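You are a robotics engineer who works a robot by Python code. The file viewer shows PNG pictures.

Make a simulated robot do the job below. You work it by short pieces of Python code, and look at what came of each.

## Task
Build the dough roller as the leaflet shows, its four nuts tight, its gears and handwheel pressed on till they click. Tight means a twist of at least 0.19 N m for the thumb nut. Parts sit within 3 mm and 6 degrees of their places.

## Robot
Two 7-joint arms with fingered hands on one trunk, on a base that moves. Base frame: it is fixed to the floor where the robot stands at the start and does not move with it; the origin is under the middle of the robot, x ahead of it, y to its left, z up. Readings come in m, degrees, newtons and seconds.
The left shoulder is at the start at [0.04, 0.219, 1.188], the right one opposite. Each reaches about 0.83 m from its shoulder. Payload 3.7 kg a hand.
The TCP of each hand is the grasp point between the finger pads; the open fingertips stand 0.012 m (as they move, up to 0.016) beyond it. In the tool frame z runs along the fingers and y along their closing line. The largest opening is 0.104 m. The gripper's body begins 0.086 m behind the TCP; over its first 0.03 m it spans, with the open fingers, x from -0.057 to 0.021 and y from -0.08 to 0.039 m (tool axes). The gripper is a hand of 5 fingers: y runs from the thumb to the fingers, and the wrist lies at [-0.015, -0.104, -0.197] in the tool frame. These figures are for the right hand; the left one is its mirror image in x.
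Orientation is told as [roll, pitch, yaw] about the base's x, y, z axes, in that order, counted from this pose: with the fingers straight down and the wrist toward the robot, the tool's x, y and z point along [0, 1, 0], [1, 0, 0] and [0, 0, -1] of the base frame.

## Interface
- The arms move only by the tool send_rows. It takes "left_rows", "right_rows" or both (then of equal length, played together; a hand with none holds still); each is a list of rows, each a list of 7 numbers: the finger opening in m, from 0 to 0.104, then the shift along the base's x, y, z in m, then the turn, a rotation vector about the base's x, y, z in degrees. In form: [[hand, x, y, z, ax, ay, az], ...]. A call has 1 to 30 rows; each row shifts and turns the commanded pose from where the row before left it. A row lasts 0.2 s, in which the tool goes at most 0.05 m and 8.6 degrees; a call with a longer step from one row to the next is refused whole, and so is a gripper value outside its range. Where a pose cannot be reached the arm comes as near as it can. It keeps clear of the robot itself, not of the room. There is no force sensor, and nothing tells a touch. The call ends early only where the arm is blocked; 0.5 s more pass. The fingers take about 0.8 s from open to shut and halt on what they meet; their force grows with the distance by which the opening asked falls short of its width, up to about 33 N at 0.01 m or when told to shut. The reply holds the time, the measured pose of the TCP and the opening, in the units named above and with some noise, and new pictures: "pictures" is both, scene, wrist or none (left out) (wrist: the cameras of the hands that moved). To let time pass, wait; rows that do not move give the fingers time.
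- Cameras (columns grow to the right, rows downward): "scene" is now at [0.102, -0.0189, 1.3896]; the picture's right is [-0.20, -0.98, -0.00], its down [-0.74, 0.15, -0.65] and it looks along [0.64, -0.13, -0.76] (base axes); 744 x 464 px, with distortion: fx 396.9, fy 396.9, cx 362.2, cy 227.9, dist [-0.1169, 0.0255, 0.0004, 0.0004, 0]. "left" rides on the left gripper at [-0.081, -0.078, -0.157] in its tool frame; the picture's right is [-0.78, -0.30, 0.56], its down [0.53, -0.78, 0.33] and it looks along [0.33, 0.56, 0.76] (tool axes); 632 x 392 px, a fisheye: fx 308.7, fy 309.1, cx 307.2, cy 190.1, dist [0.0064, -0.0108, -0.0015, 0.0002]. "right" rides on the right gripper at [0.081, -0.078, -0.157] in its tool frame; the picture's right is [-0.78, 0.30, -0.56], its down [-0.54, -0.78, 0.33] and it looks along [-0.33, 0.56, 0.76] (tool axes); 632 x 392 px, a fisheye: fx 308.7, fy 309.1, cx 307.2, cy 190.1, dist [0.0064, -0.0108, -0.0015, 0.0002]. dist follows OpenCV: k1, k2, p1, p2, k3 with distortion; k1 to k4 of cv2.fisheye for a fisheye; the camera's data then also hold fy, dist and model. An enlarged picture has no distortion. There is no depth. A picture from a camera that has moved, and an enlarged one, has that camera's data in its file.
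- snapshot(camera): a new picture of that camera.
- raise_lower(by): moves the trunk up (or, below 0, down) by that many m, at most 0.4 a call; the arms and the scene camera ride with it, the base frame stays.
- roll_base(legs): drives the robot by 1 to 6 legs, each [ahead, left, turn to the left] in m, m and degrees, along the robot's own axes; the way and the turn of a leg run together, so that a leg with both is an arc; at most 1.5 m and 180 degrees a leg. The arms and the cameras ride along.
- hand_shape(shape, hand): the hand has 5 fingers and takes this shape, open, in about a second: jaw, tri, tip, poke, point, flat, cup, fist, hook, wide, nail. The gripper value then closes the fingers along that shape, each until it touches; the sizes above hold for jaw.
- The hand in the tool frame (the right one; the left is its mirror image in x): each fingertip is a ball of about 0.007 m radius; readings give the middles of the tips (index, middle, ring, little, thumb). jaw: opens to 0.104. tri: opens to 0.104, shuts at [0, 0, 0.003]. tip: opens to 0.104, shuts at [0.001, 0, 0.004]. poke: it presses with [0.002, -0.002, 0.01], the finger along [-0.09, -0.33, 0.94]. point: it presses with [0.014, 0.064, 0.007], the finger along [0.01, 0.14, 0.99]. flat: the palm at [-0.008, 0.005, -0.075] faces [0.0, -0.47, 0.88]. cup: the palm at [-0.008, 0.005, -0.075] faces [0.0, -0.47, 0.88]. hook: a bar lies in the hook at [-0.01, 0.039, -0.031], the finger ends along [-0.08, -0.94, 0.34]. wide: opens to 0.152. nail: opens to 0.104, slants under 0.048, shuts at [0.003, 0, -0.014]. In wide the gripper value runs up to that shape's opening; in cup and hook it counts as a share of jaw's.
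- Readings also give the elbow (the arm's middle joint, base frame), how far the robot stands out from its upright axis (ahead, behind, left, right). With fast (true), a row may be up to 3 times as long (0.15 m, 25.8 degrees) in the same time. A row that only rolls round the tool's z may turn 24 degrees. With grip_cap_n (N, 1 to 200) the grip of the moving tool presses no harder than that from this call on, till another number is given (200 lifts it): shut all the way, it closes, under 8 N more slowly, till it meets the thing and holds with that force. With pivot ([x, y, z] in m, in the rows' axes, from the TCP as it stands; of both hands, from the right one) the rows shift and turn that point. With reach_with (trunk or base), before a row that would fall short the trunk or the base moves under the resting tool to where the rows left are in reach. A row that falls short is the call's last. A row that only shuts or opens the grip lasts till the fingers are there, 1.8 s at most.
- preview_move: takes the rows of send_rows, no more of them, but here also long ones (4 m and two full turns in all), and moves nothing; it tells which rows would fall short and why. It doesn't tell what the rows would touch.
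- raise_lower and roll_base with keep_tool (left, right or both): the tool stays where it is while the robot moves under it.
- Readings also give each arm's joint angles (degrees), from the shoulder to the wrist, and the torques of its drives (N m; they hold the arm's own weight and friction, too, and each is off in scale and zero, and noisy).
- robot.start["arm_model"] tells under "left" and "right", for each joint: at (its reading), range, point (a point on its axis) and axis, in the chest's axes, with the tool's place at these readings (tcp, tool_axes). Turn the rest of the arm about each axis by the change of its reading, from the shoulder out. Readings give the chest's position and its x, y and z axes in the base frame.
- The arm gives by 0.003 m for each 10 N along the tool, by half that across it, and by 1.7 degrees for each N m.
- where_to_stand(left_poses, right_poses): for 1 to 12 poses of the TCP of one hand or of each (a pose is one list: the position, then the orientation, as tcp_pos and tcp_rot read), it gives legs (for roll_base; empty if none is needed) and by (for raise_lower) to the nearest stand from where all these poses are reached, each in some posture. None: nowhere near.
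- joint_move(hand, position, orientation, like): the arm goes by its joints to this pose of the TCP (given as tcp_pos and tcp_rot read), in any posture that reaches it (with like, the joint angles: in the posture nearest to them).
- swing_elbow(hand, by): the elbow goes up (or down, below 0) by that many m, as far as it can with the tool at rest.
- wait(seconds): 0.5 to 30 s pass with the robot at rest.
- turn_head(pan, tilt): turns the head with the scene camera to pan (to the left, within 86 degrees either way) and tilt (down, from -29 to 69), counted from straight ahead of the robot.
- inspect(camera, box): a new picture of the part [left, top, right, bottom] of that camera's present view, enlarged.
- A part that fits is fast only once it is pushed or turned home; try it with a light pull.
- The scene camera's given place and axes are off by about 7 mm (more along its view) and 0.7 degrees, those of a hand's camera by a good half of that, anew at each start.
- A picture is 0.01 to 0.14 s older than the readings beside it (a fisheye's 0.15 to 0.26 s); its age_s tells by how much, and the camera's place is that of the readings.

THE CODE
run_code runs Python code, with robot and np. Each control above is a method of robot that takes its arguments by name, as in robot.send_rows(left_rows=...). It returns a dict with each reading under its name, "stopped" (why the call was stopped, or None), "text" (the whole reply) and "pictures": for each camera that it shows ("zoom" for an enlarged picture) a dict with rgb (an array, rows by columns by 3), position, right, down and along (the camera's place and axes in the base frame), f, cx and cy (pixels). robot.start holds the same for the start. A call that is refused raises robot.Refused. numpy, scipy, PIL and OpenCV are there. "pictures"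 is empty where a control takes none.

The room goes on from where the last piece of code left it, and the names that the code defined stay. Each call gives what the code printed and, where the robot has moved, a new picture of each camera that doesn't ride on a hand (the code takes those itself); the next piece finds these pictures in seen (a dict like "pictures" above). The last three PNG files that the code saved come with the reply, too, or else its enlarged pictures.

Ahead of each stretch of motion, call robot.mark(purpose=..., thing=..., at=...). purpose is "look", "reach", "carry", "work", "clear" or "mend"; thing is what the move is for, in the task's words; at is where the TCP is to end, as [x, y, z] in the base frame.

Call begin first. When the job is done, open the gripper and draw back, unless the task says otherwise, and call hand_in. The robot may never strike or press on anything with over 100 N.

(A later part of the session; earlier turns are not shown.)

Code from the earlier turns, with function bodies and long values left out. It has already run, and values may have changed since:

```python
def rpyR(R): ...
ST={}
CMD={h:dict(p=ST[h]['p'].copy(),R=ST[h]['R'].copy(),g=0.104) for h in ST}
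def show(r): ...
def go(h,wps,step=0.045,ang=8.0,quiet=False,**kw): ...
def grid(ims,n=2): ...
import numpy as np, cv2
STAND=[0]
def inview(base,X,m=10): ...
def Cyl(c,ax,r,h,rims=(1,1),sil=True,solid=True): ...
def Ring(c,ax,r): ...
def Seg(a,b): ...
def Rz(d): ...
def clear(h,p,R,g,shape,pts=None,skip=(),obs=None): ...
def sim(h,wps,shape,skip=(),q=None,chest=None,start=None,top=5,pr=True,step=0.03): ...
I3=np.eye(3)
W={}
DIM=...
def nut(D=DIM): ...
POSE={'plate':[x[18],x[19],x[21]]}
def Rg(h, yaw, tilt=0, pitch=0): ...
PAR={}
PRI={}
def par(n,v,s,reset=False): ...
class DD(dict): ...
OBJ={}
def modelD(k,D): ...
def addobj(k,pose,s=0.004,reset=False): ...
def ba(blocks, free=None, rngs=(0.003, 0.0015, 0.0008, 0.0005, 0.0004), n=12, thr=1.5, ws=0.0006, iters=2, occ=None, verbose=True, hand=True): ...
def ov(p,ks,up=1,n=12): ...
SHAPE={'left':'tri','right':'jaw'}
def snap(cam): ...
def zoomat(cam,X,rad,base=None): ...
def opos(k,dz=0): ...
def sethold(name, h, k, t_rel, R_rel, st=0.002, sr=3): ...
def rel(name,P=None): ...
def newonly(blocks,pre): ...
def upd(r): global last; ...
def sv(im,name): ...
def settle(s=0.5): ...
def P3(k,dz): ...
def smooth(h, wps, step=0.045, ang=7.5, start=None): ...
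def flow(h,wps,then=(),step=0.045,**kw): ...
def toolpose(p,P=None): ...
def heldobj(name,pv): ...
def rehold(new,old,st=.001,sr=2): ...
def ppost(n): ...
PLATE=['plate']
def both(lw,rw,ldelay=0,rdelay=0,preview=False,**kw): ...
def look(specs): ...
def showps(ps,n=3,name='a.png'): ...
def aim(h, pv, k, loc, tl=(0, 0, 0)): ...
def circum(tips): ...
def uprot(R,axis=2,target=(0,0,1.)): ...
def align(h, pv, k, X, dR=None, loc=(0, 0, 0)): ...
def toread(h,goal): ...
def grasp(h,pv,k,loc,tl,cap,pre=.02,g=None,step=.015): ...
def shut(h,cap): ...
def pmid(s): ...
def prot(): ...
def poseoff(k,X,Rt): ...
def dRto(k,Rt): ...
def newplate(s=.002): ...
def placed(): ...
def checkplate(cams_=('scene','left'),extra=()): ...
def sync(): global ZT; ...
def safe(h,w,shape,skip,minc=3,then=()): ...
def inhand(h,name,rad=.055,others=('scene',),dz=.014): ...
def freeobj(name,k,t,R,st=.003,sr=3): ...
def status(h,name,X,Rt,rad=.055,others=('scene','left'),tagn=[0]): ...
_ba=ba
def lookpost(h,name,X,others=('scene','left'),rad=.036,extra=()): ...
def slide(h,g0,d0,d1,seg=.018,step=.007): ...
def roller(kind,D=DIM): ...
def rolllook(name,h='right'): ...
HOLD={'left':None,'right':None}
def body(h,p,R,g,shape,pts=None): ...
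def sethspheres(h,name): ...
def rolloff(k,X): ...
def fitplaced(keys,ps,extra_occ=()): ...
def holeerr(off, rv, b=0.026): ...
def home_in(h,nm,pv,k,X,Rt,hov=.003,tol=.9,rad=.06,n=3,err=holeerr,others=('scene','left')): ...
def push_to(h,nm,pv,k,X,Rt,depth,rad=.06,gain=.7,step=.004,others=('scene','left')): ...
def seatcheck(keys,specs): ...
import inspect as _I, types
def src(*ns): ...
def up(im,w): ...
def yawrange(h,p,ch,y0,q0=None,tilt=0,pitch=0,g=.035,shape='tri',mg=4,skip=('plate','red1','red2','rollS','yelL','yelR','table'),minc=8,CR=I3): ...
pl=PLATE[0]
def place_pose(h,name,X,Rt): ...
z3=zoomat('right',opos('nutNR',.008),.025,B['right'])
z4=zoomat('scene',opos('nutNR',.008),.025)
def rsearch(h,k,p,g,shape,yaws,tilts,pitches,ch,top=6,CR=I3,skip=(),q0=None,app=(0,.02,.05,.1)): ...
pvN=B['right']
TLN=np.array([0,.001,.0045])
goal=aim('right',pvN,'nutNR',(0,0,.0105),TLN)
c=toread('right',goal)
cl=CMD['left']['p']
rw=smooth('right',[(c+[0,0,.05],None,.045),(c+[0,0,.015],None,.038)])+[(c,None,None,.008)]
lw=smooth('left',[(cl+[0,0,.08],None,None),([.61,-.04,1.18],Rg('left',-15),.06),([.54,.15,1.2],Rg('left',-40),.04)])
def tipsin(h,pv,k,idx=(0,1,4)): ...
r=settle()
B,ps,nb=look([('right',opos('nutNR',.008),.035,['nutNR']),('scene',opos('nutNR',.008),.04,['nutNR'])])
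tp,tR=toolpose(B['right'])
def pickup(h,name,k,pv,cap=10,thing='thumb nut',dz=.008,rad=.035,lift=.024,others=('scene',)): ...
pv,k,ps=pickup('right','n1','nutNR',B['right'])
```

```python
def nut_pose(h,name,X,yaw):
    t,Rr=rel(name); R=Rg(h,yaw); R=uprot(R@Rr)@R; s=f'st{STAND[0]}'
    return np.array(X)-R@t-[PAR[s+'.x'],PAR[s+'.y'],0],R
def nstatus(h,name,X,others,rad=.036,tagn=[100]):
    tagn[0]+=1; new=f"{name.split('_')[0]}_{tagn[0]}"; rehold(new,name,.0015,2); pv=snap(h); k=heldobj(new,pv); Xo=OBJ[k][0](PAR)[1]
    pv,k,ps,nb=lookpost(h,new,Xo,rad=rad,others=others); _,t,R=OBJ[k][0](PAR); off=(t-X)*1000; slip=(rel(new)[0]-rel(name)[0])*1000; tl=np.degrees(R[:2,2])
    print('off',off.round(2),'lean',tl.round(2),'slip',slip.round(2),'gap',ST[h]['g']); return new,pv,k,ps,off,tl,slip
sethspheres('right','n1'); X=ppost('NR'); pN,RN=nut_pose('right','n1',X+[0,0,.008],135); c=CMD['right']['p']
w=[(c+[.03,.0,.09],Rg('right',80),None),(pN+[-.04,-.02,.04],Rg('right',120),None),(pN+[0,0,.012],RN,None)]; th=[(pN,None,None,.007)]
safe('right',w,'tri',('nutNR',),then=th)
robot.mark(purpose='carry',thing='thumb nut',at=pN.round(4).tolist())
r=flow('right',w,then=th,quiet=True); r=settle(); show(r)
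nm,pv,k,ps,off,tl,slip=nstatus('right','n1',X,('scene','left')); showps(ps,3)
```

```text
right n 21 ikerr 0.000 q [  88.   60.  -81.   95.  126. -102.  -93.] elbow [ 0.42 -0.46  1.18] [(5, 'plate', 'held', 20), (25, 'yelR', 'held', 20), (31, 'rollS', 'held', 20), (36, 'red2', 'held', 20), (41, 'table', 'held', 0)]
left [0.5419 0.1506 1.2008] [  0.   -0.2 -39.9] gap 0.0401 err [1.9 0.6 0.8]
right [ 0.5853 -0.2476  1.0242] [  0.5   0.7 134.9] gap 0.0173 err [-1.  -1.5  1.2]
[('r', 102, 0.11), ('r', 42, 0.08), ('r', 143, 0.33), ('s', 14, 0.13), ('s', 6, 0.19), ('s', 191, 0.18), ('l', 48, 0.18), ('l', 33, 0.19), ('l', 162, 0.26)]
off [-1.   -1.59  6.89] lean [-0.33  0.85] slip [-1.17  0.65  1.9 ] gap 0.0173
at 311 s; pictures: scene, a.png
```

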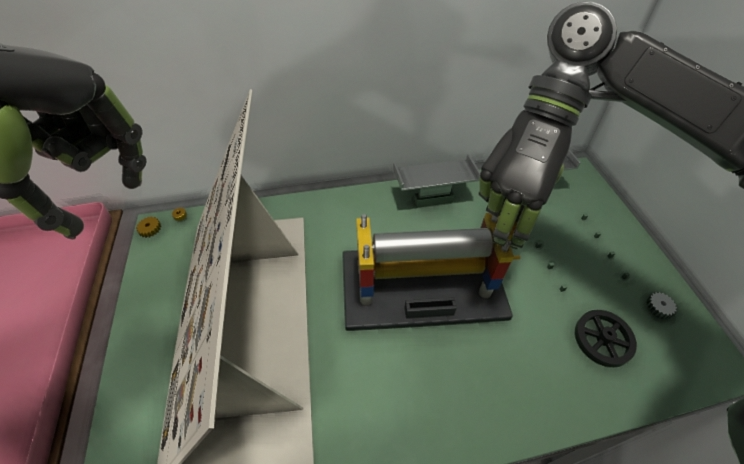

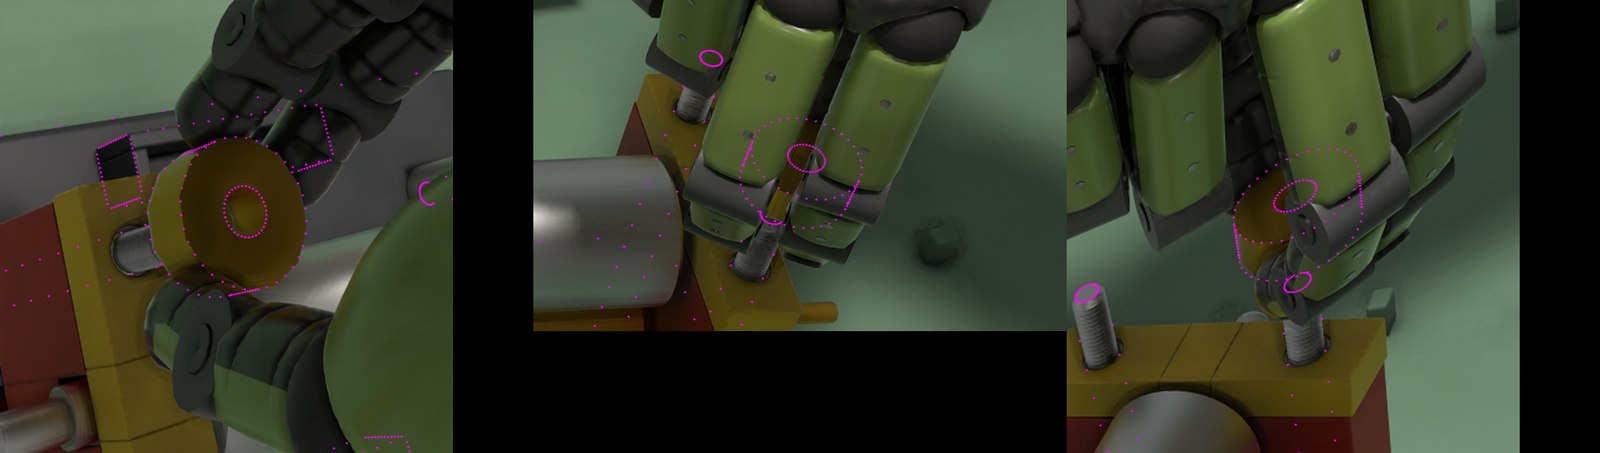

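```python
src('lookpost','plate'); print(Cyl([0,0,0],2,1,1),Ring([0,0,0],2,1),Seg([0,0,0],[1,1,1])); print(last['right_fingertips'])
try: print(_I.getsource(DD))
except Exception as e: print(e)
import dis
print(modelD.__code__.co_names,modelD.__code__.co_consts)
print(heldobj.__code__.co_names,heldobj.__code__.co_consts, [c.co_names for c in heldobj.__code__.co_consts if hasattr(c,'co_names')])
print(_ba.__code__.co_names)
sv(grid([p['rgb'] for p in ps if p['cam']=='right'][:2],2),'a.png')
```

```text
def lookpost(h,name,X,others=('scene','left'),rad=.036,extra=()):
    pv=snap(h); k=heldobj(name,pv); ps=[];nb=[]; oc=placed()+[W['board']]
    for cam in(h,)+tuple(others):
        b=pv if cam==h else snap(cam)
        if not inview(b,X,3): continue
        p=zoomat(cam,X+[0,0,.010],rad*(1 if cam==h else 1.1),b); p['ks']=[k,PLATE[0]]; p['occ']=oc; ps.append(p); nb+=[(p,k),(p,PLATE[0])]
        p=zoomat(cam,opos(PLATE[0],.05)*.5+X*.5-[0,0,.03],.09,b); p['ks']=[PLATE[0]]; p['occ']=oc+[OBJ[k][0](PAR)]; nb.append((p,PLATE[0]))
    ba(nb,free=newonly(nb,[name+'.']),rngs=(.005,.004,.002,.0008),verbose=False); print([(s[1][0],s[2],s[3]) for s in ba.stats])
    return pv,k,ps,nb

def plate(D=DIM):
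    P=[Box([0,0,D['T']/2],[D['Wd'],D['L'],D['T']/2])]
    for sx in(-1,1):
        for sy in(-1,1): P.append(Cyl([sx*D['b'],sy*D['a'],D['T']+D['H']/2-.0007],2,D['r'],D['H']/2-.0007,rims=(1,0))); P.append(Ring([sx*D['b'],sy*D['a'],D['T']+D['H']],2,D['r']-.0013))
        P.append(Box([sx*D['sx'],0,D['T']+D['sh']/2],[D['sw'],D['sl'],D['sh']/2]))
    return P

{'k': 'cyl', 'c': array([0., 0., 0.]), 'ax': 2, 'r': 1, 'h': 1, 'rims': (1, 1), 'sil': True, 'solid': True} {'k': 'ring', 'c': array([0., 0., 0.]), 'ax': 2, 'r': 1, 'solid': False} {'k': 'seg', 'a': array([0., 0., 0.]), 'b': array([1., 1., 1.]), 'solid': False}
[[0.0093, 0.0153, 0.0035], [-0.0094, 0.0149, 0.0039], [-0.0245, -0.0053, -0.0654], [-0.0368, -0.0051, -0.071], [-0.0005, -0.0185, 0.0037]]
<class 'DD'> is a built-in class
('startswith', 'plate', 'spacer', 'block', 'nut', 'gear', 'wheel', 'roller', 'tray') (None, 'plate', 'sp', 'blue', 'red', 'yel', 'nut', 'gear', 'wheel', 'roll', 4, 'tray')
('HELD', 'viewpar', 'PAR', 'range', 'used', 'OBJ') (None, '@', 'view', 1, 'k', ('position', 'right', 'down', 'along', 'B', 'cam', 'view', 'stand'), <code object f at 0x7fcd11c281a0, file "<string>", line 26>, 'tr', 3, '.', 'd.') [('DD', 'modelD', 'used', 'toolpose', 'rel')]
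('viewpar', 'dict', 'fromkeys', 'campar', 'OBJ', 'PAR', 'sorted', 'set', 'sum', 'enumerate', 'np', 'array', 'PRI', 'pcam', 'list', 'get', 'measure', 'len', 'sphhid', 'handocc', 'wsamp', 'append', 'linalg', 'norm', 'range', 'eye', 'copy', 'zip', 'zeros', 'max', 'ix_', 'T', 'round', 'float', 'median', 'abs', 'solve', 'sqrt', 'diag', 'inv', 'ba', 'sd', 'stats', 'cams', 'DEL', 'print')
at 311 s; pictures: a.png
```

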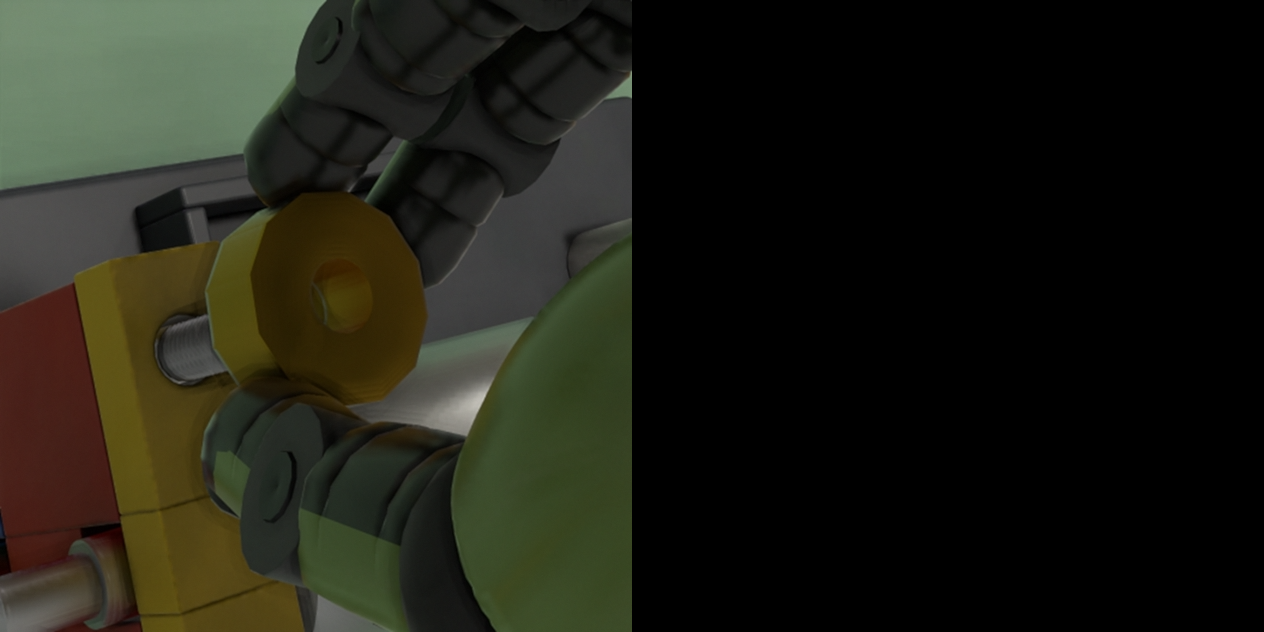

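```python
for n,v,s_ in(('nR',.0126,.001),('nhr',.0043,.0005),('rs',.0037,.0004),('rt',.0028,.0004)): DIM[n]=v; par('d.'+n,v,s_,True)
nut_round=nut
def nut(D=DIM):
    a=np.radians(np.arange(13)*30); V=np.c_[np.cos(a),np.sin(a)]*D['nR']; Pp=[Cyl([0,0,(D['nh']+D['nb'])/2],2,D['nR']*.95,(D['nh']-D['nb'])/2-.0002,rims=(0,0),sil=False),Ring([0,0,D['nh']],2,D['nhr'])]
    for i in range(12):
        for z in(D['nh'],D['nb']): Pp.append(Seg([*V[i],z],[*V[i+1],z]))
        Pp.append(Seg([*V[i],D['nb']],[*V[i],D['nh']]))
    return Pp
def spinfit(nb,name,key,free,rngs=(.0012,.0006),scale=1.,**kw):
    best=None; P0=dict(PAR); PR=dict(PRI)
    for a in np.arange(0,30,7.5):
        PAR.update(P0); PAR[key]=P0[key]+a*scale; PRI[key]=(PAR[key],15*scale)
        ba(nb,free=free,rngs=rngs,verbose=False,n=4,**kw); sc=sum(s[2]*s[3] for s in ba.stats if s[0].startswith(name))/max(1,sum(s[2] for s in ba.stats if s[0].startswith(name)))
        if best is None or sc<best[0]: best=(sc,dict(PAR),dict(PRI))
    PAR.update(best[1]); PRI.update(best[2]); return best[0]
addobj('nutNR',POSE['nutNR'],.002,True); print(OBJ['nutNR'][1])
for p in(z3,z4): p['ks']=['nutNR']
nb=[(z3,'nutNR'),(z4,'nutNR')]
print(spinfit(nb,'nutNR','nutNR.a',newonly(nb,['nutNR.'])),PAR['nutNR.a'])
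for m in('d.nh','d.nb'): PRI[m]=(PAR[m],.001)
ba(nb,free=lambda m:newonly(nb,['nutNR.'])(m) or m in('d.nh','d.nb','d.nR','d.nhr'),rngs=(.001,.0006,.0004),n=5); print({m:(round(PAR[m]*1000,2),round(ba.sd[m]*1000,2)) for m in('d.nh','d.nb','d.nR','d.nhr')})
sv(grid([ov(z3,['nutNR'],n=4),ov(z4,['nutNR'],n=4)],2),'a.png')
```

```text
['nutNR.x', 'nutNR.y', 'nutNR.a', 'ZT', 'd.nb', 'd.nR', 'd.nh', 'd.nhr']
0.15543147208121827 -0.3066385576037029
[('nutNR', 'right', 134, 0.16), ('nutNR', 'scene', 130, 0.1)]
{'d.nh': (15.64, np.float64(0.67)), 'd.nb': (5.02, np.float64(0.68)), 'd.nR': (12.77, np.float64(0.06)), 'd.nhr': (4.41, np.float64(0.12))}
at 311 s; pictures: a.png
```

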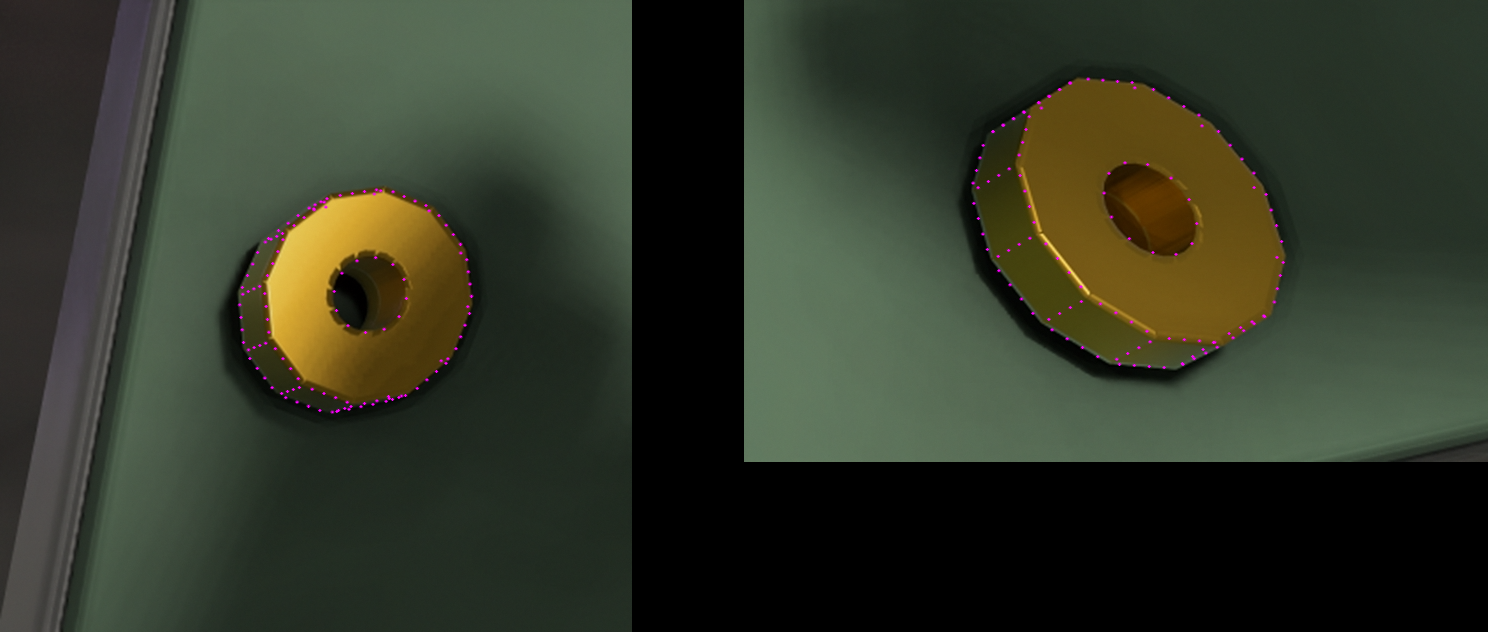

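```python
sync()
def studsf(P):
    _,t,R=OBJ[PLATE[0]][0](P); top=P['d.T']+P['d.H']; pr=[]
    for sx in(-1,1):
        for sy in(-1,1):
            x,y=sx*P['d.b'],sy*P['d.a']; pr+=[Cyl([x,y,top-.0105],2,P['d.rs'],.009,rims=(0,0)),Ring([x,y,top],2,P['d.rt'])]
    return pr,t,R
def setstuds(): OBJ['studs']=(studsf,[PLATE[0]+q for q in('.x','.y','.a')]+['d.rs','d.rt'])
setstuds()
def nlook(h,k,X,others,pre,rad=.03,pv=None,spin=None,extra=(),rngs=(.004,.002,.001,.0005)):
    # k: OBJ key of the nut (held or free); X: post top
    ps=[];nb=[]; oc=placed()+[W['board']]; side='R' if (prot().T@(X-opos(PLATE[0])))[1]<0 else 'L'; y='p_yel'+side
    for cam in(h,)+tuple(others):
        b=pv if(cam==h and pv is not None) else snap(cam); Xo=opos(k,.008)
        if not inview(b,Xo,3): continue
        p=zoomat(cam,Xo*.7+.3*(X-[0,0,.01]),rad*(1 if cam==h else 1.3),b); p['ks']=[k,'studs']; p['occ']=oc; ps.append(p)
        p2=dict(p); p2['occ']=oc+[OBJ[k][0](PAR)]; nb+=[(p,k),(p2,'studs')]
        Xm=pmid(side)-[0,0,.02]
        if inview(b,Xm,3):
            p=zoomat(cam,Xm,.055,b); p['occ']=[W[q] for q in W if q in POSE and len(POSE[q])>3 and q!='yel'+side]+[W['board'],OBJ[k][0](PAR)]; nb+=[(p,y)]; p2=dict(p); p2['occ']=p['occ']+[W['yel'+side]]; nb+=[(p2,'studs')]
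        Xm=opos(PLATE[0],.05)*.5+X*.5-[0,0,.03]
        if inview(b,Xm,3):
            p=zoomat(cam,Xm,.09,b); p['occ']=oc+[OBJ[k][0](PAR)]; nb.append((p,PLATE[0]))
    fr=newonly(nb,[pre]+list(extra))
    for m in OBJ[y][1][:6]: PRI[m]=(PAR[m],.0003 if m[-2]=='t' else .004)
    fr2=lambda m:fr(m) or m.startswith(y+'.')
    ba(nb,free=fr2,rngs=rngs[:2],verbose=False,n=6)
    if spin: spinfit([b for b in nb if b[1]==k],k,spin,lambda m:m.startswith(pre),scale=np.pi/180)
    ba(nb,free=fr2,rngs=rngs[2:],verbose=False,n=6); print([(s[0][:5],s[1][0],s[2],s[3]) for s in ba.stats if s[2]])
    return ps,nb
def nstatus(h,name,X,others,spin=False,tagn=[200],extra=()):
    tagn[0]+=1; new=f"{name.split('_')[0]}_{tagn[0]}"; rehold(new,name,.0015,2); PRI[new+'.r2']=(PAR[new+'.r2'],.1); pv=snap(h); k=heldobj(new,pv)
    ps,nb=nlook(h,k,X,others,new+'.',pv=pv,spin=new+'.r2' if spin else None,extra=extra); _,t,R=OBJ[k][0](PAR); off=(t-X)*1000; slip=(rel(new)[0]-rel(name)[0])*1000; tl=np.degrees(R[:2,2])
    print('off',off.round(2),'lean',tl.round(2),'spin',round(np.degrees(np.arctan2(R[1,0],R[0,0])),1),'in hand',(rel(new)[0]*1000).round(2),'slip',slip.round(2),'gap',ST[h]['g']); return new,pv,k,ps,off,tl,slip
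nm,pv,k,ps,off,tl,slip=nstatus('right',nm,X,('scene','left'),spin=True,extra=('d.rs','d.rt')); print(PAR['d.rs'],PAR['d.rt'],[round(ba.sd[f'{nm}.t{i}']*1000,2) for i in range(3)])
sv(grid([ov(p,p['ks'],n=5) for p in ps],2),'a.png')
```

```text
[('n1_20', 'r', 136, 0.08), ('studs', 'r', 7, 0.1), ('p_yel', 'r', 73, 0.14), ('studs', 'r', 33, 0.05), ('plate', 'r', 73, 0.35), ('n1_20', 's', 17, 0.22), ('studs', 's', 7, 0.12), ('p_yel', 's', 67, 0.19), ('studs', 's', 7, 0.07), ('plate', 's', 100, 0.21), ('n1_20', 'l', 65, 0.17), ('studs', 'l', 27, 0.09), ('p_yel', 'l', 85, 0.15), ('studs', 'l', 34, 0.06), ('plate', 'l', 89, 0.27)]
off [-1.05 -1.71  6.41] lean [-0.24  1.31] spin 63.5 in hand [-1.11 -0.43 15.88] slip [ 0.09 -0.17  0.29] gap 0.0173
0.003990768399673934 0.0029677788751077375 [np.float64(0.24), np.float64(0.24), np.float64(0.31)]
at 311 s; pictures: a.png
```

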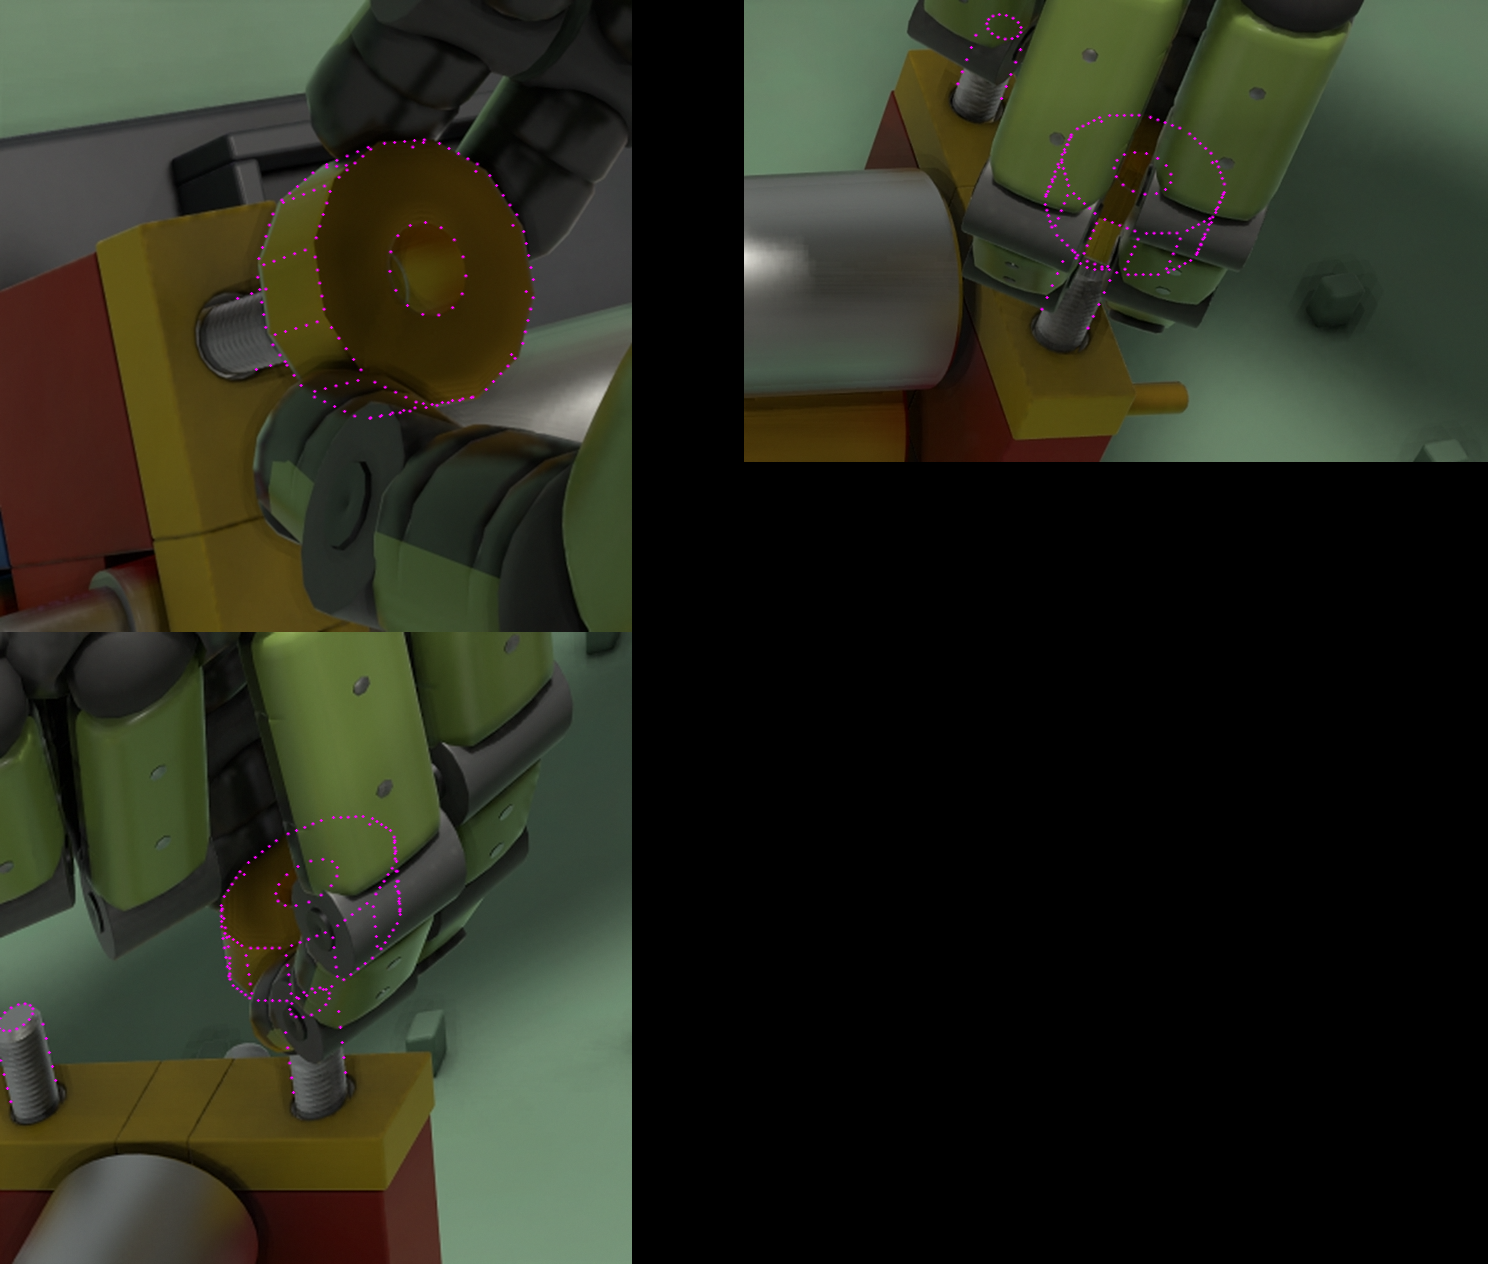

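```python
robot.mark(purpose='carry',thing='thumb nut',at=(pN-[0,0,.011]).round(4).tolist())
for i in range(2):
    p0,R0_,g0=align('right',pv,k,X); go('right',[(p0+[0,0,.0025],R0_,None,.005)],quiet=True); r=settle()
    nm,pv,k,ps,off,tl,slip=nstatus('right',nm,X,('scene','left'))
    if np.hypot(*off[:2])<.9: break
tq0=np.array(r['right_joint torques'])
if np.hypot(*off[:2])<1.1:
    c=CMD['right']['p']-[.6*off[0]/1000,.6*off[1]/1000,off[2]/1000+.004]
    go('right',[(c,None,None,.0025)],quiet=True); r=settle(); print(tq0,np.array(r['right_joint torques'])); show(r)
    nm,pv,k,ps,off,tl,slip=nstatus('right',nm,X,('scene','left'))
sv(grid([ov(p,p['ks'],n=5) for p in ps],2),'a.png')
```

```text
[('n1_20', 'r', 137, 0.08), ('studs', 'r', 5, 0.11), ('p_yel', 'r', 70, 0.13), ('studs', 'r', 33, 0.1), ('plate', 'r', 68, 0.38), ('n1_20', 's', 17, 0.19), ('p_yel', 's', 58, 0.18), ('plate', 's', 96, 0.21), ('n1_20', 'l', 58, 0.22), ('studs', 'l', 32, 0.09), ('p_yel', 'l', 84, 0.15), ('studs', 'l', 32, 0.05), ('plate', 'l', 89, 0.29)]
off [-0.61 -0.78  3.03] lean [0.11 0.4 ] spin 63.3 in hand [-1.03 -0.46 15.86] slip [ 0.09 -0.03 -0.02] gap 0.0173
[('n1_20', 'r', 135, 0.08), ('studs', 'r', 7, 0.06), ('p_yel', 'r', 71, 0.15), ('studs', 'r', 33, 0.12), ('plate', 'r', 74, 0.38), ('n1_20', 's', 11, 0.22), ('p_yel', 's', 60, 0.21), ('plate', 's', 95, 0.22), ('n1_20', 'l', 59, 0.24), ('studs', 'l', 26, 0.08), ('p_yel', 'l', 84, 0.14), ('studs', 'l', 29, 0.05), ('plate', 'l', 88, 0.27)]
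off [-0.32  0.39  2.78] lean [ 0.18 -0.11] spin 63.3 in hand [-0.99 -0.42 15.87] slip [0.03 0.04 0.01] gap 0.0173
[12.28  0.13  6.   -1.02  0.73 -0.12  0.09] [13.05  0.79  5.91 -0.66  0.77 -0.13  0.13]
left [0.5419 0.1506 1.2008] [  0.   -0.2 -39.9] gap 0.0401 err [1.9 0.6 0.8]
right [ 0.5866 -0.2462  1.014 ] [ -0.5  -0.5 135. ] gap 0.0178 err [-1.6 -1.9  2.2]
[('n1_20', 'r', 131, 0.08), ('p_yel', 'r', 65, 0.15), ('studs', 'r', 26, 0.06), ('plate', 'r', 58, 0.32), ('n1_20', 's', 16, 0.12), ('p_yel', 's', 38, 0.13), ('plate', 's', 94, 0.2), ('n1_20', 'l', 61, 0.22), ('studs', 'l', 15, 0.04), ('p_yel', 'l', 73, 0.13), ('studs', 'l', 14, 0.01), ('plate', 'l', 74, 0.24)]
off [ 0.12 -0.34 -4.74] lean [ 0.1  -0.15] spin 63.5 in hand [-1.01 -0.42 15.95] slip [-0.01  0.01  0.08] gap 0.0178
at 315 s; pictures: scene, a.png
```

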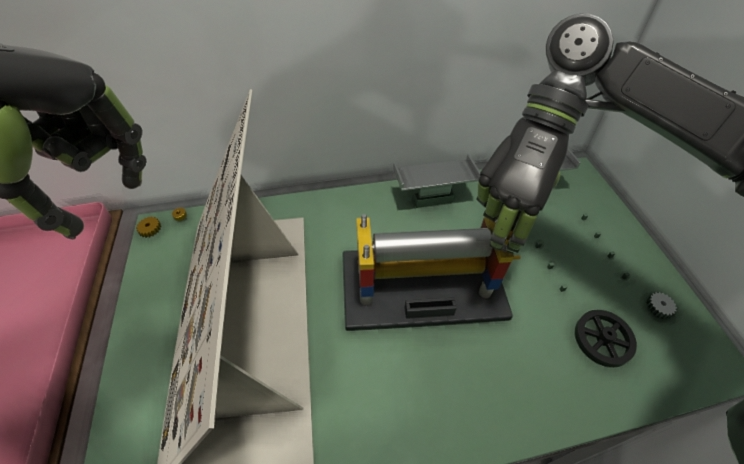

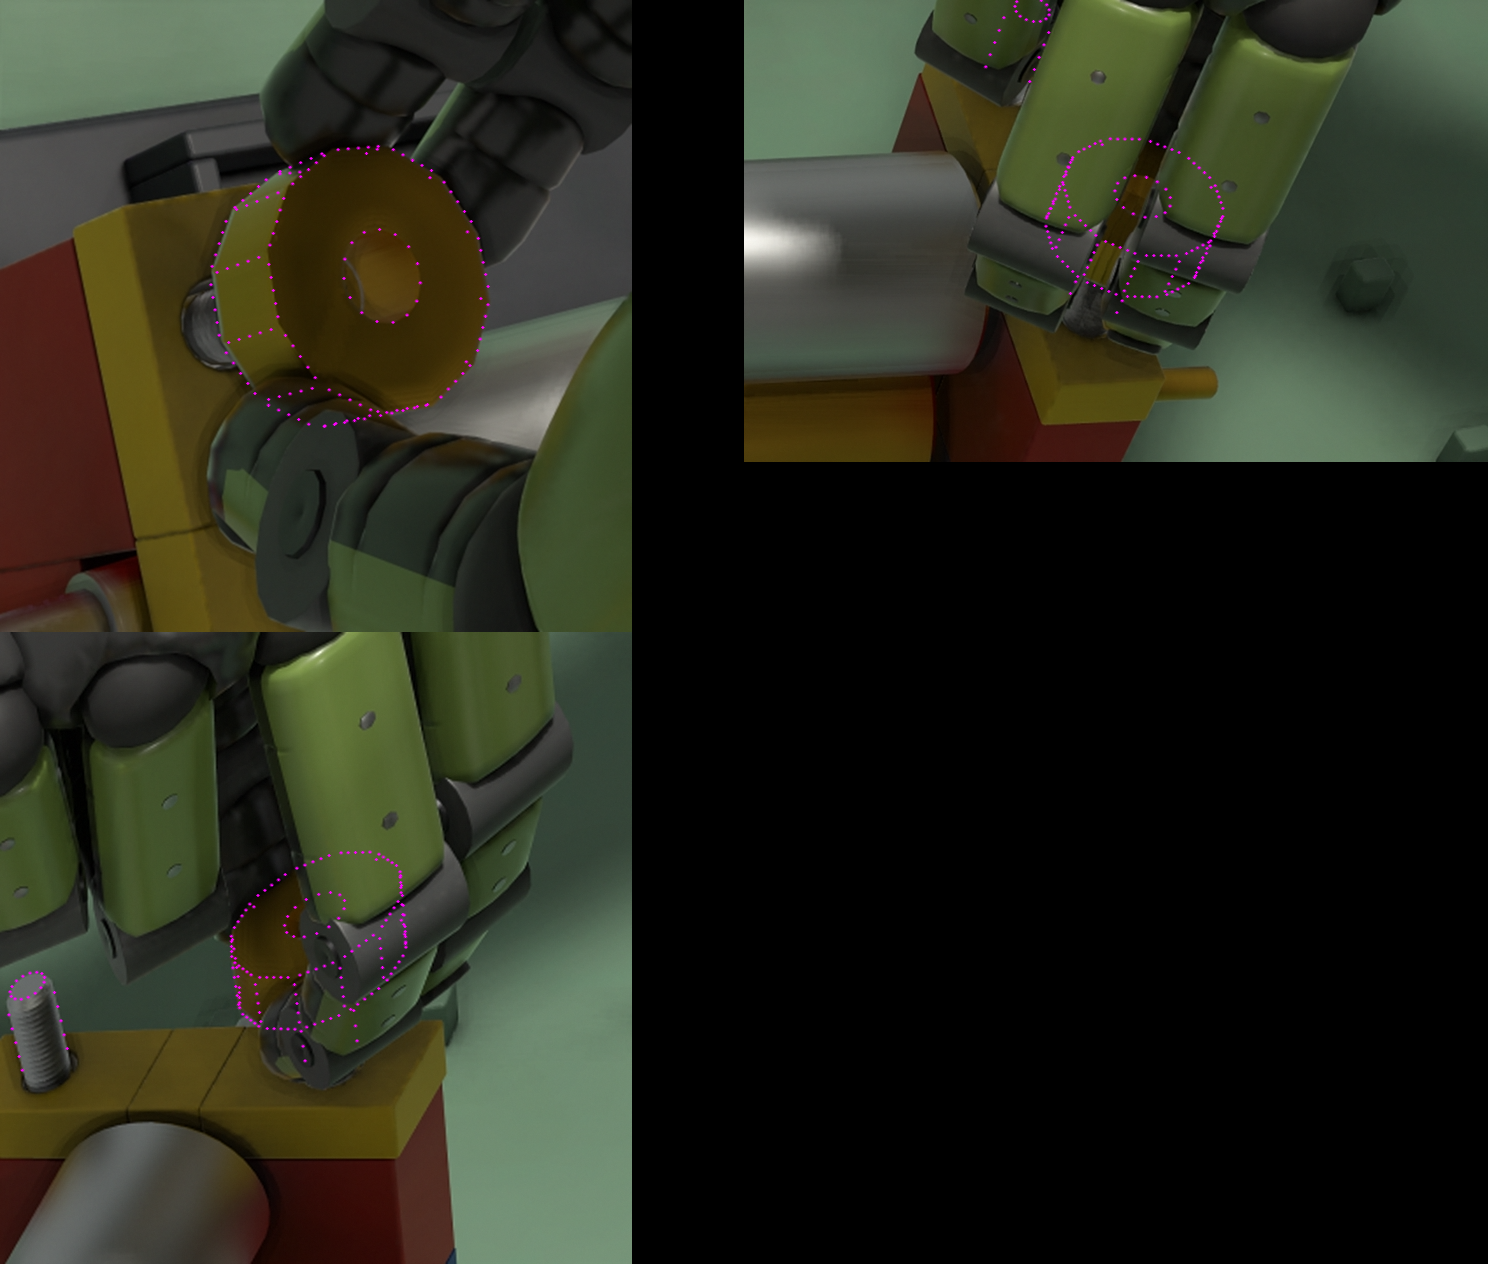

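```python
for i in range(3):
    z0=off[2]; c=CMD['right']['p']-[.5*off[0]/1000,.5*off[1]/1000,.0045]
    go('right',[(c,None,None,.0025)],quiet=True); r=settle(); print(np.array(r['right_joint torques']),(ST['right']['p']-CMD['right']['p'])*1000)
    nm,pv,k,ps,off,tl,slip=nstatus('right',nm,X,('scene','left'))
    if z0-off[2]<2.8 or abs(slip[2])>.6: break
sv(grid([ov(p,p['ks'],n=5) for p in ps],2),'a.png')
```

```text
[12.64  0.8   5.95 -0.67  0.68 -0.16  0.13] [-0.6986 -1.789   1.5393]
[('n1_20', 'r', 137, 0.08), ('p_yel', 'r', 62, 0.15), ('studs', 'r', 27, 0.08), ('plate', 'r', 59, 0.34), ('n1_20', 's', 13, 0.27), ('p_yel', 's', 29, 0.13), ('plate', 's', 92, 0.23), ('n1_20', 'l', 59, 0.18), ('studs', 'l', 7, 0.07), ('p_yel', 'l', 63, 0.1), ('studs', 'l', 7, 0.02), ('plate', 'l', 70, 0.26)]
off [ 0.25 -0.18 -8.62] lean [0.76 0.35] spin 63.7 in hand [-0.89 -0.25 15.57] slip [ 0.12  0.16 -0.38] gap 0.0184
[12.66  1.31  6.   -0.6   0.76 -0.19  0.16] [-1.1716 -2.6788  2.0393]
[('n1_20', 'r', 137, 0.08), ('p_yel', 'r', 58, 0.14), ('studs', 'r', 26, 0.05), ('plate', 'r', 54, 0.33), ('n1_20', 's', 10, 0.1), ('p_yel', 's', 21, 0.13), ('plate', 's', 94, 0.23), ('n1_20', 'l', 60, 0.26), ('studs', 'l', 4, 0.04), ('p_yel', 'l', 60, 0.12), ('studs', 'l', 7, 0.02), ('plate', 'l', 70, 0.25)]
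off [ -0.05  -0.17 -13.06] lean [0.7  0.55] spin 62.9 in hand [-0.71 -0.44 15.35] slip [ 0.17 -0.18 -0.22] gap 0.0184
[11.71  1.64  5.36 -0.42  0.76 -0.47  0.18] [-1.7979 -2.2647  0.7393]
[('n1_20', 'r', 134, 0.07), ('studs', 'r', 18, 0.05), ('p_yel', 'r', 53, 0.1), ('studs', 'r', 43, 0.09), ('plate', 'r', 73, 0.34), ('n1_20', 's', 10, 0.12), ('studs', 's', 5, 0.07), ('p_yel', 's', 17, 0.17), ('studs', 's', 5, 0.11), ('plate', 's', 99, 0.22), ('n1_20', 'l', 56, 0.27), ('studs', 'l', 8, 0.14), ('p_yel', 'l', 42, 0.08), ('studs', 'l', 13, 0.08), ('plate', 'l', 79, 0.31)]
off [ -0.17   0.46 -16.96] lean [ 0.72 -0.66] spin 60.2 in hand [-1.24 -0.34 15.18] slip [-0.52  0.1  -0.17] gap 0.0198
at 318 s; pictures: scene, a.png
```

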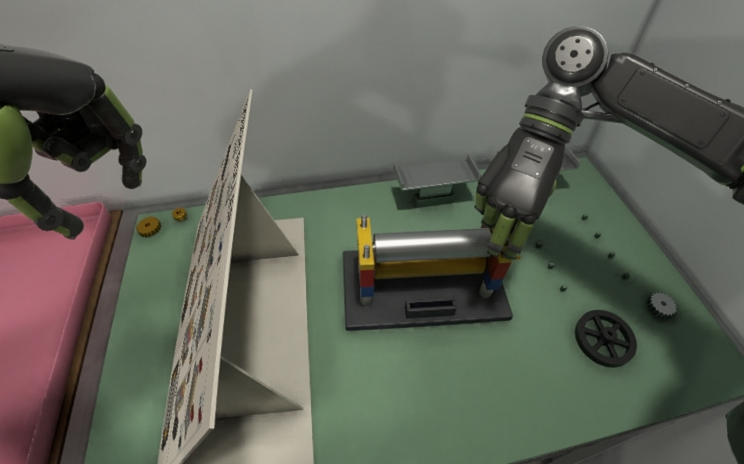

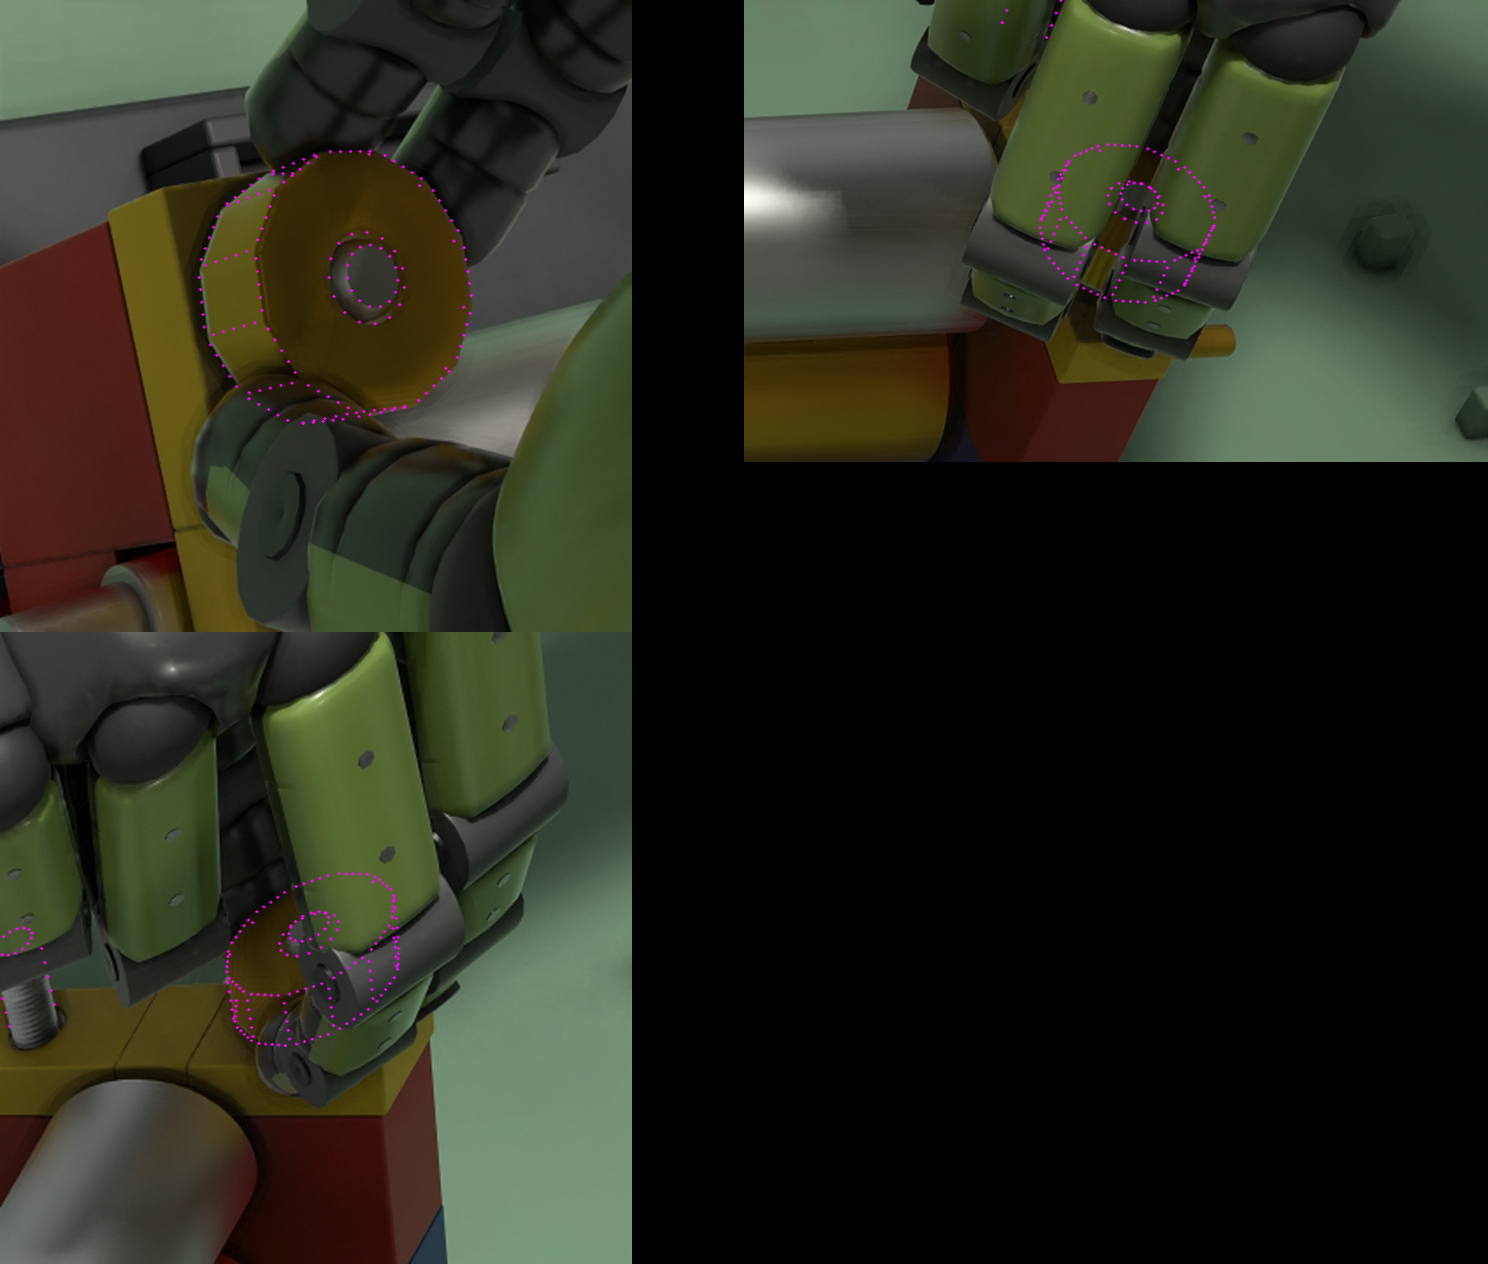

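```python
HOLD['right']=None
fr=ppost('FR'); ob_={'stud':([Cyl([0,0,-.01],2,.004,.01)],fr,I3)}; obn={'nut':([Cyl([0,0,-.0098],2,.0127,.0053)],fr,I3)}
for y in range(150,-50,-15):
    p=X+[0,0,-.0202+.0145]
    print(y,[clear('right',p,Rg('right',y),g,'tri',obs=o)[0][::2] for o in(ob_,obn) for g in(.02,.032)],clear('right',p,Rg('right',y),.032,'tri',obs={q:W[q] for q in('rollS','yelR')})[0])
print(last['right_fingertips'],last['chest position'])
print(yawrange('right',ST['right']['p'],last['chest position'],135))
```

```text
150 [(17, 'thumb'), (14, 'thumb'), (11, 'thumb'), (8, 'thumb')] (3, 'yelR', 'thumbtip')
135 [(23, 'thumb'), (21, 'thumb'), (16, 'thumb'), (15, 'thumb')] (4, 'yelR', 'thumbtip')
120 [(30, 'thumb'), (29, 'thumb'), (22, 'thumb'), (22, 'thumbtip')] (7, 'yelR', 'thumbtip')
105 [(32, 'ring'), (32, 'ring'), (28, 'thumbtip'), (28, 'thumbtip')] (8, 'yelR', 'indextip')
90 [(30, 'ring'), (30, 'ring'), (29, 'ring'), (29, 'ring')] (8, 'rollS', 'middletip')
75 [(27, 'ring'), (27, 'ring'), (25, 'middletip'), (26, 'ring')] (5, 'rollS', 'middletip')
60 [(24, 'ring'), (24, 'ring'), (20, 'middletip'), (20, 'middletip')] (3, 'rollS', 'middletip')
45 [(20, 'middle'), (21, 'middle'), (12, 'middle'), (12, 'middle')] (2, 'rollS', 'middletip')
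30 [(13, 'middle'), (11, 'middle'), (5, 'middle'), (3, 'middle')] (3, 'rollS', 'middletip')
15 [(7, 'middle'), (4, 'middle'), (0, 'middle'), (-3, 'middle')] (2, 'rollS', 'indextip')
0 [(6, 'middle'), (3, 'middle'), (1, 'middle'), (-3, 'middle')] (2, 'rollS', 'indextip')
-15 [(11, 'index'), (6, 'index'), (3, 'index'), (-1, 'index')] (3, 'yelR', 'indextip')
-30 [(11, 'index'), (6, 'index'), (3, 'index'), (-1, 'index')] (3, 'yelR', 'indextip')
-45 [(14, 'index'), (12, 'index'), (6, 'index'), (4, 'index')] (3, 'yelR', 'indextip')
[[0.0085, 0.0147, 0.0027], [-0.0089, 0.014, 0.0046], [-0.0245, -0.0053, -0.0654], [-0.0368, -0.0051, -0.071], [0.0002, -0.018, 0.0012]] [0.2067, 0.0199, 1.1862]
[(5, 'j3'), (160, 'j5')]
at 318 s; pictures: none, as the robot has not moved
```

```python
def yawof(h): return float(rpyR(CMD[h]['R'])[2])
def tq(h,n=1): return np.array(last[h+'_joint torques'])
def turn(h,dy,tn,rate=8.,dz=0.,g=None,**kw):
    # turn about the vertical through the tool-frame point tn
    s=CMD[h]; piv=s['p']+s['R']@tn; n=int(np.ceil(abs(dy)/rate)); w=[]
    for i in range(1,n+1):
        Q=Rz(dy*i/n); w.append((piv+Q@(s['p']-piv)+[0,0,dz*i/n],Q@s['R'],g))
    return go(h,w,ang=8.5,quiet=True,**kw)
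robot.mark(purpose='work',thing='thumb nut',at=ST['right']['p'].round(4).tolist())
LOG=[]
tn=rel(nm)[0]
for dy in(-56,-64):
    r=turn('right',dy,tn,dz=-.0003); r=settle(); print('yaw',round(yawof('right'),1),r['right_tcp_rot'],tq('right'),((ST['right']['p']-CMD['right']['p'])*1000).round(1)); LOG.append((yawof('right'),tq('right')))
    nm,pv,k,ps,off,tl,slip=nstatus('right',nm,X,('scene','left'),spin=True); print('rel spin',np.degrees(PAR[nm+'.r2']))
    if np.abs(slip).max()>1.5: break
sv(grid([ov(p,p['ks'],n=5) for p in ps],2),'a.png')
```

```text
yaw 79.0 [-0.7, -0.4, 79.1] [8.35 1.25 5.57 0.29 1.14 0.31 0.22] [-1.3 -3.2  1.1]
[('n1_20', 'r', 140, 0.11), ('studs', 'r', 17, 0.06), ('p_yel', 'r', 26, 0.08), ('studs', 'r', 18, 0.08), ('plate', 'r', 92, 0.3), ('n1_20', 's', 137, 0.14), ('studs', 's', 18, 0.05), ('p_yel', 's', 29, 0.06), ('studs', 's', 18, 0.05), ('plate', 's', 121, 0.2), ('n1_20', 'l', 73, 0.18), ('studs', 'l', 10, 0.09), ('p_yel', 'l', 48, 0.09), ('studs', 'l', 26, 0.09), ('plate', 'l', 94, 0.26)]
off [ -0.12   0.14 -16.61] lean [ 0.16 -0.62] spin 10.5 in hand [-1.17 -1.3  14.79] slip [ 0.07 -0.96 -0.39] gap 0.0184
rel spin 6.1189019405615355
yaw 15.0 [-0.5, -0.3, 14.7] [ 7.15 -0.85  5.08  0.09  0.11  1.33  0.31] [-2.3 -4.1  1.2]
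[('n1_20', 'r', 139, 0.15), ('studs', 'r', 15, 0.08), ('p_yel', 'r', 18, 0.05), ('studs', 'r', 18, 0.07), ('plate', 'r', 86, 0.43), ('n1_20', 's', 138, 0.12), ('studs', 's', 17, 0.04), ('p_yel', 's', 36, 0.06), ('studs', 's', 18, 0.06), ('plate', 's', 112, 0.18), ('n1_20', 'l', 124, 0.12), ('studs', 'l', 18, 0.1), ('p_yel', 'l', 65, 0.1), ('studs', 'l', 26, 0.05), ('plate', 'l', 92, 0.28)]
off [ -0.06   0.24 -16.84] lean [ 0.47 -1.19] spin -53.5 in hand [-2.13 -1.12 15.12] slip [-0.96  0.17  0.32] gap 0.018
rel spin 0.14576163897690592
at 323 s; pictures: scene, a.png
```

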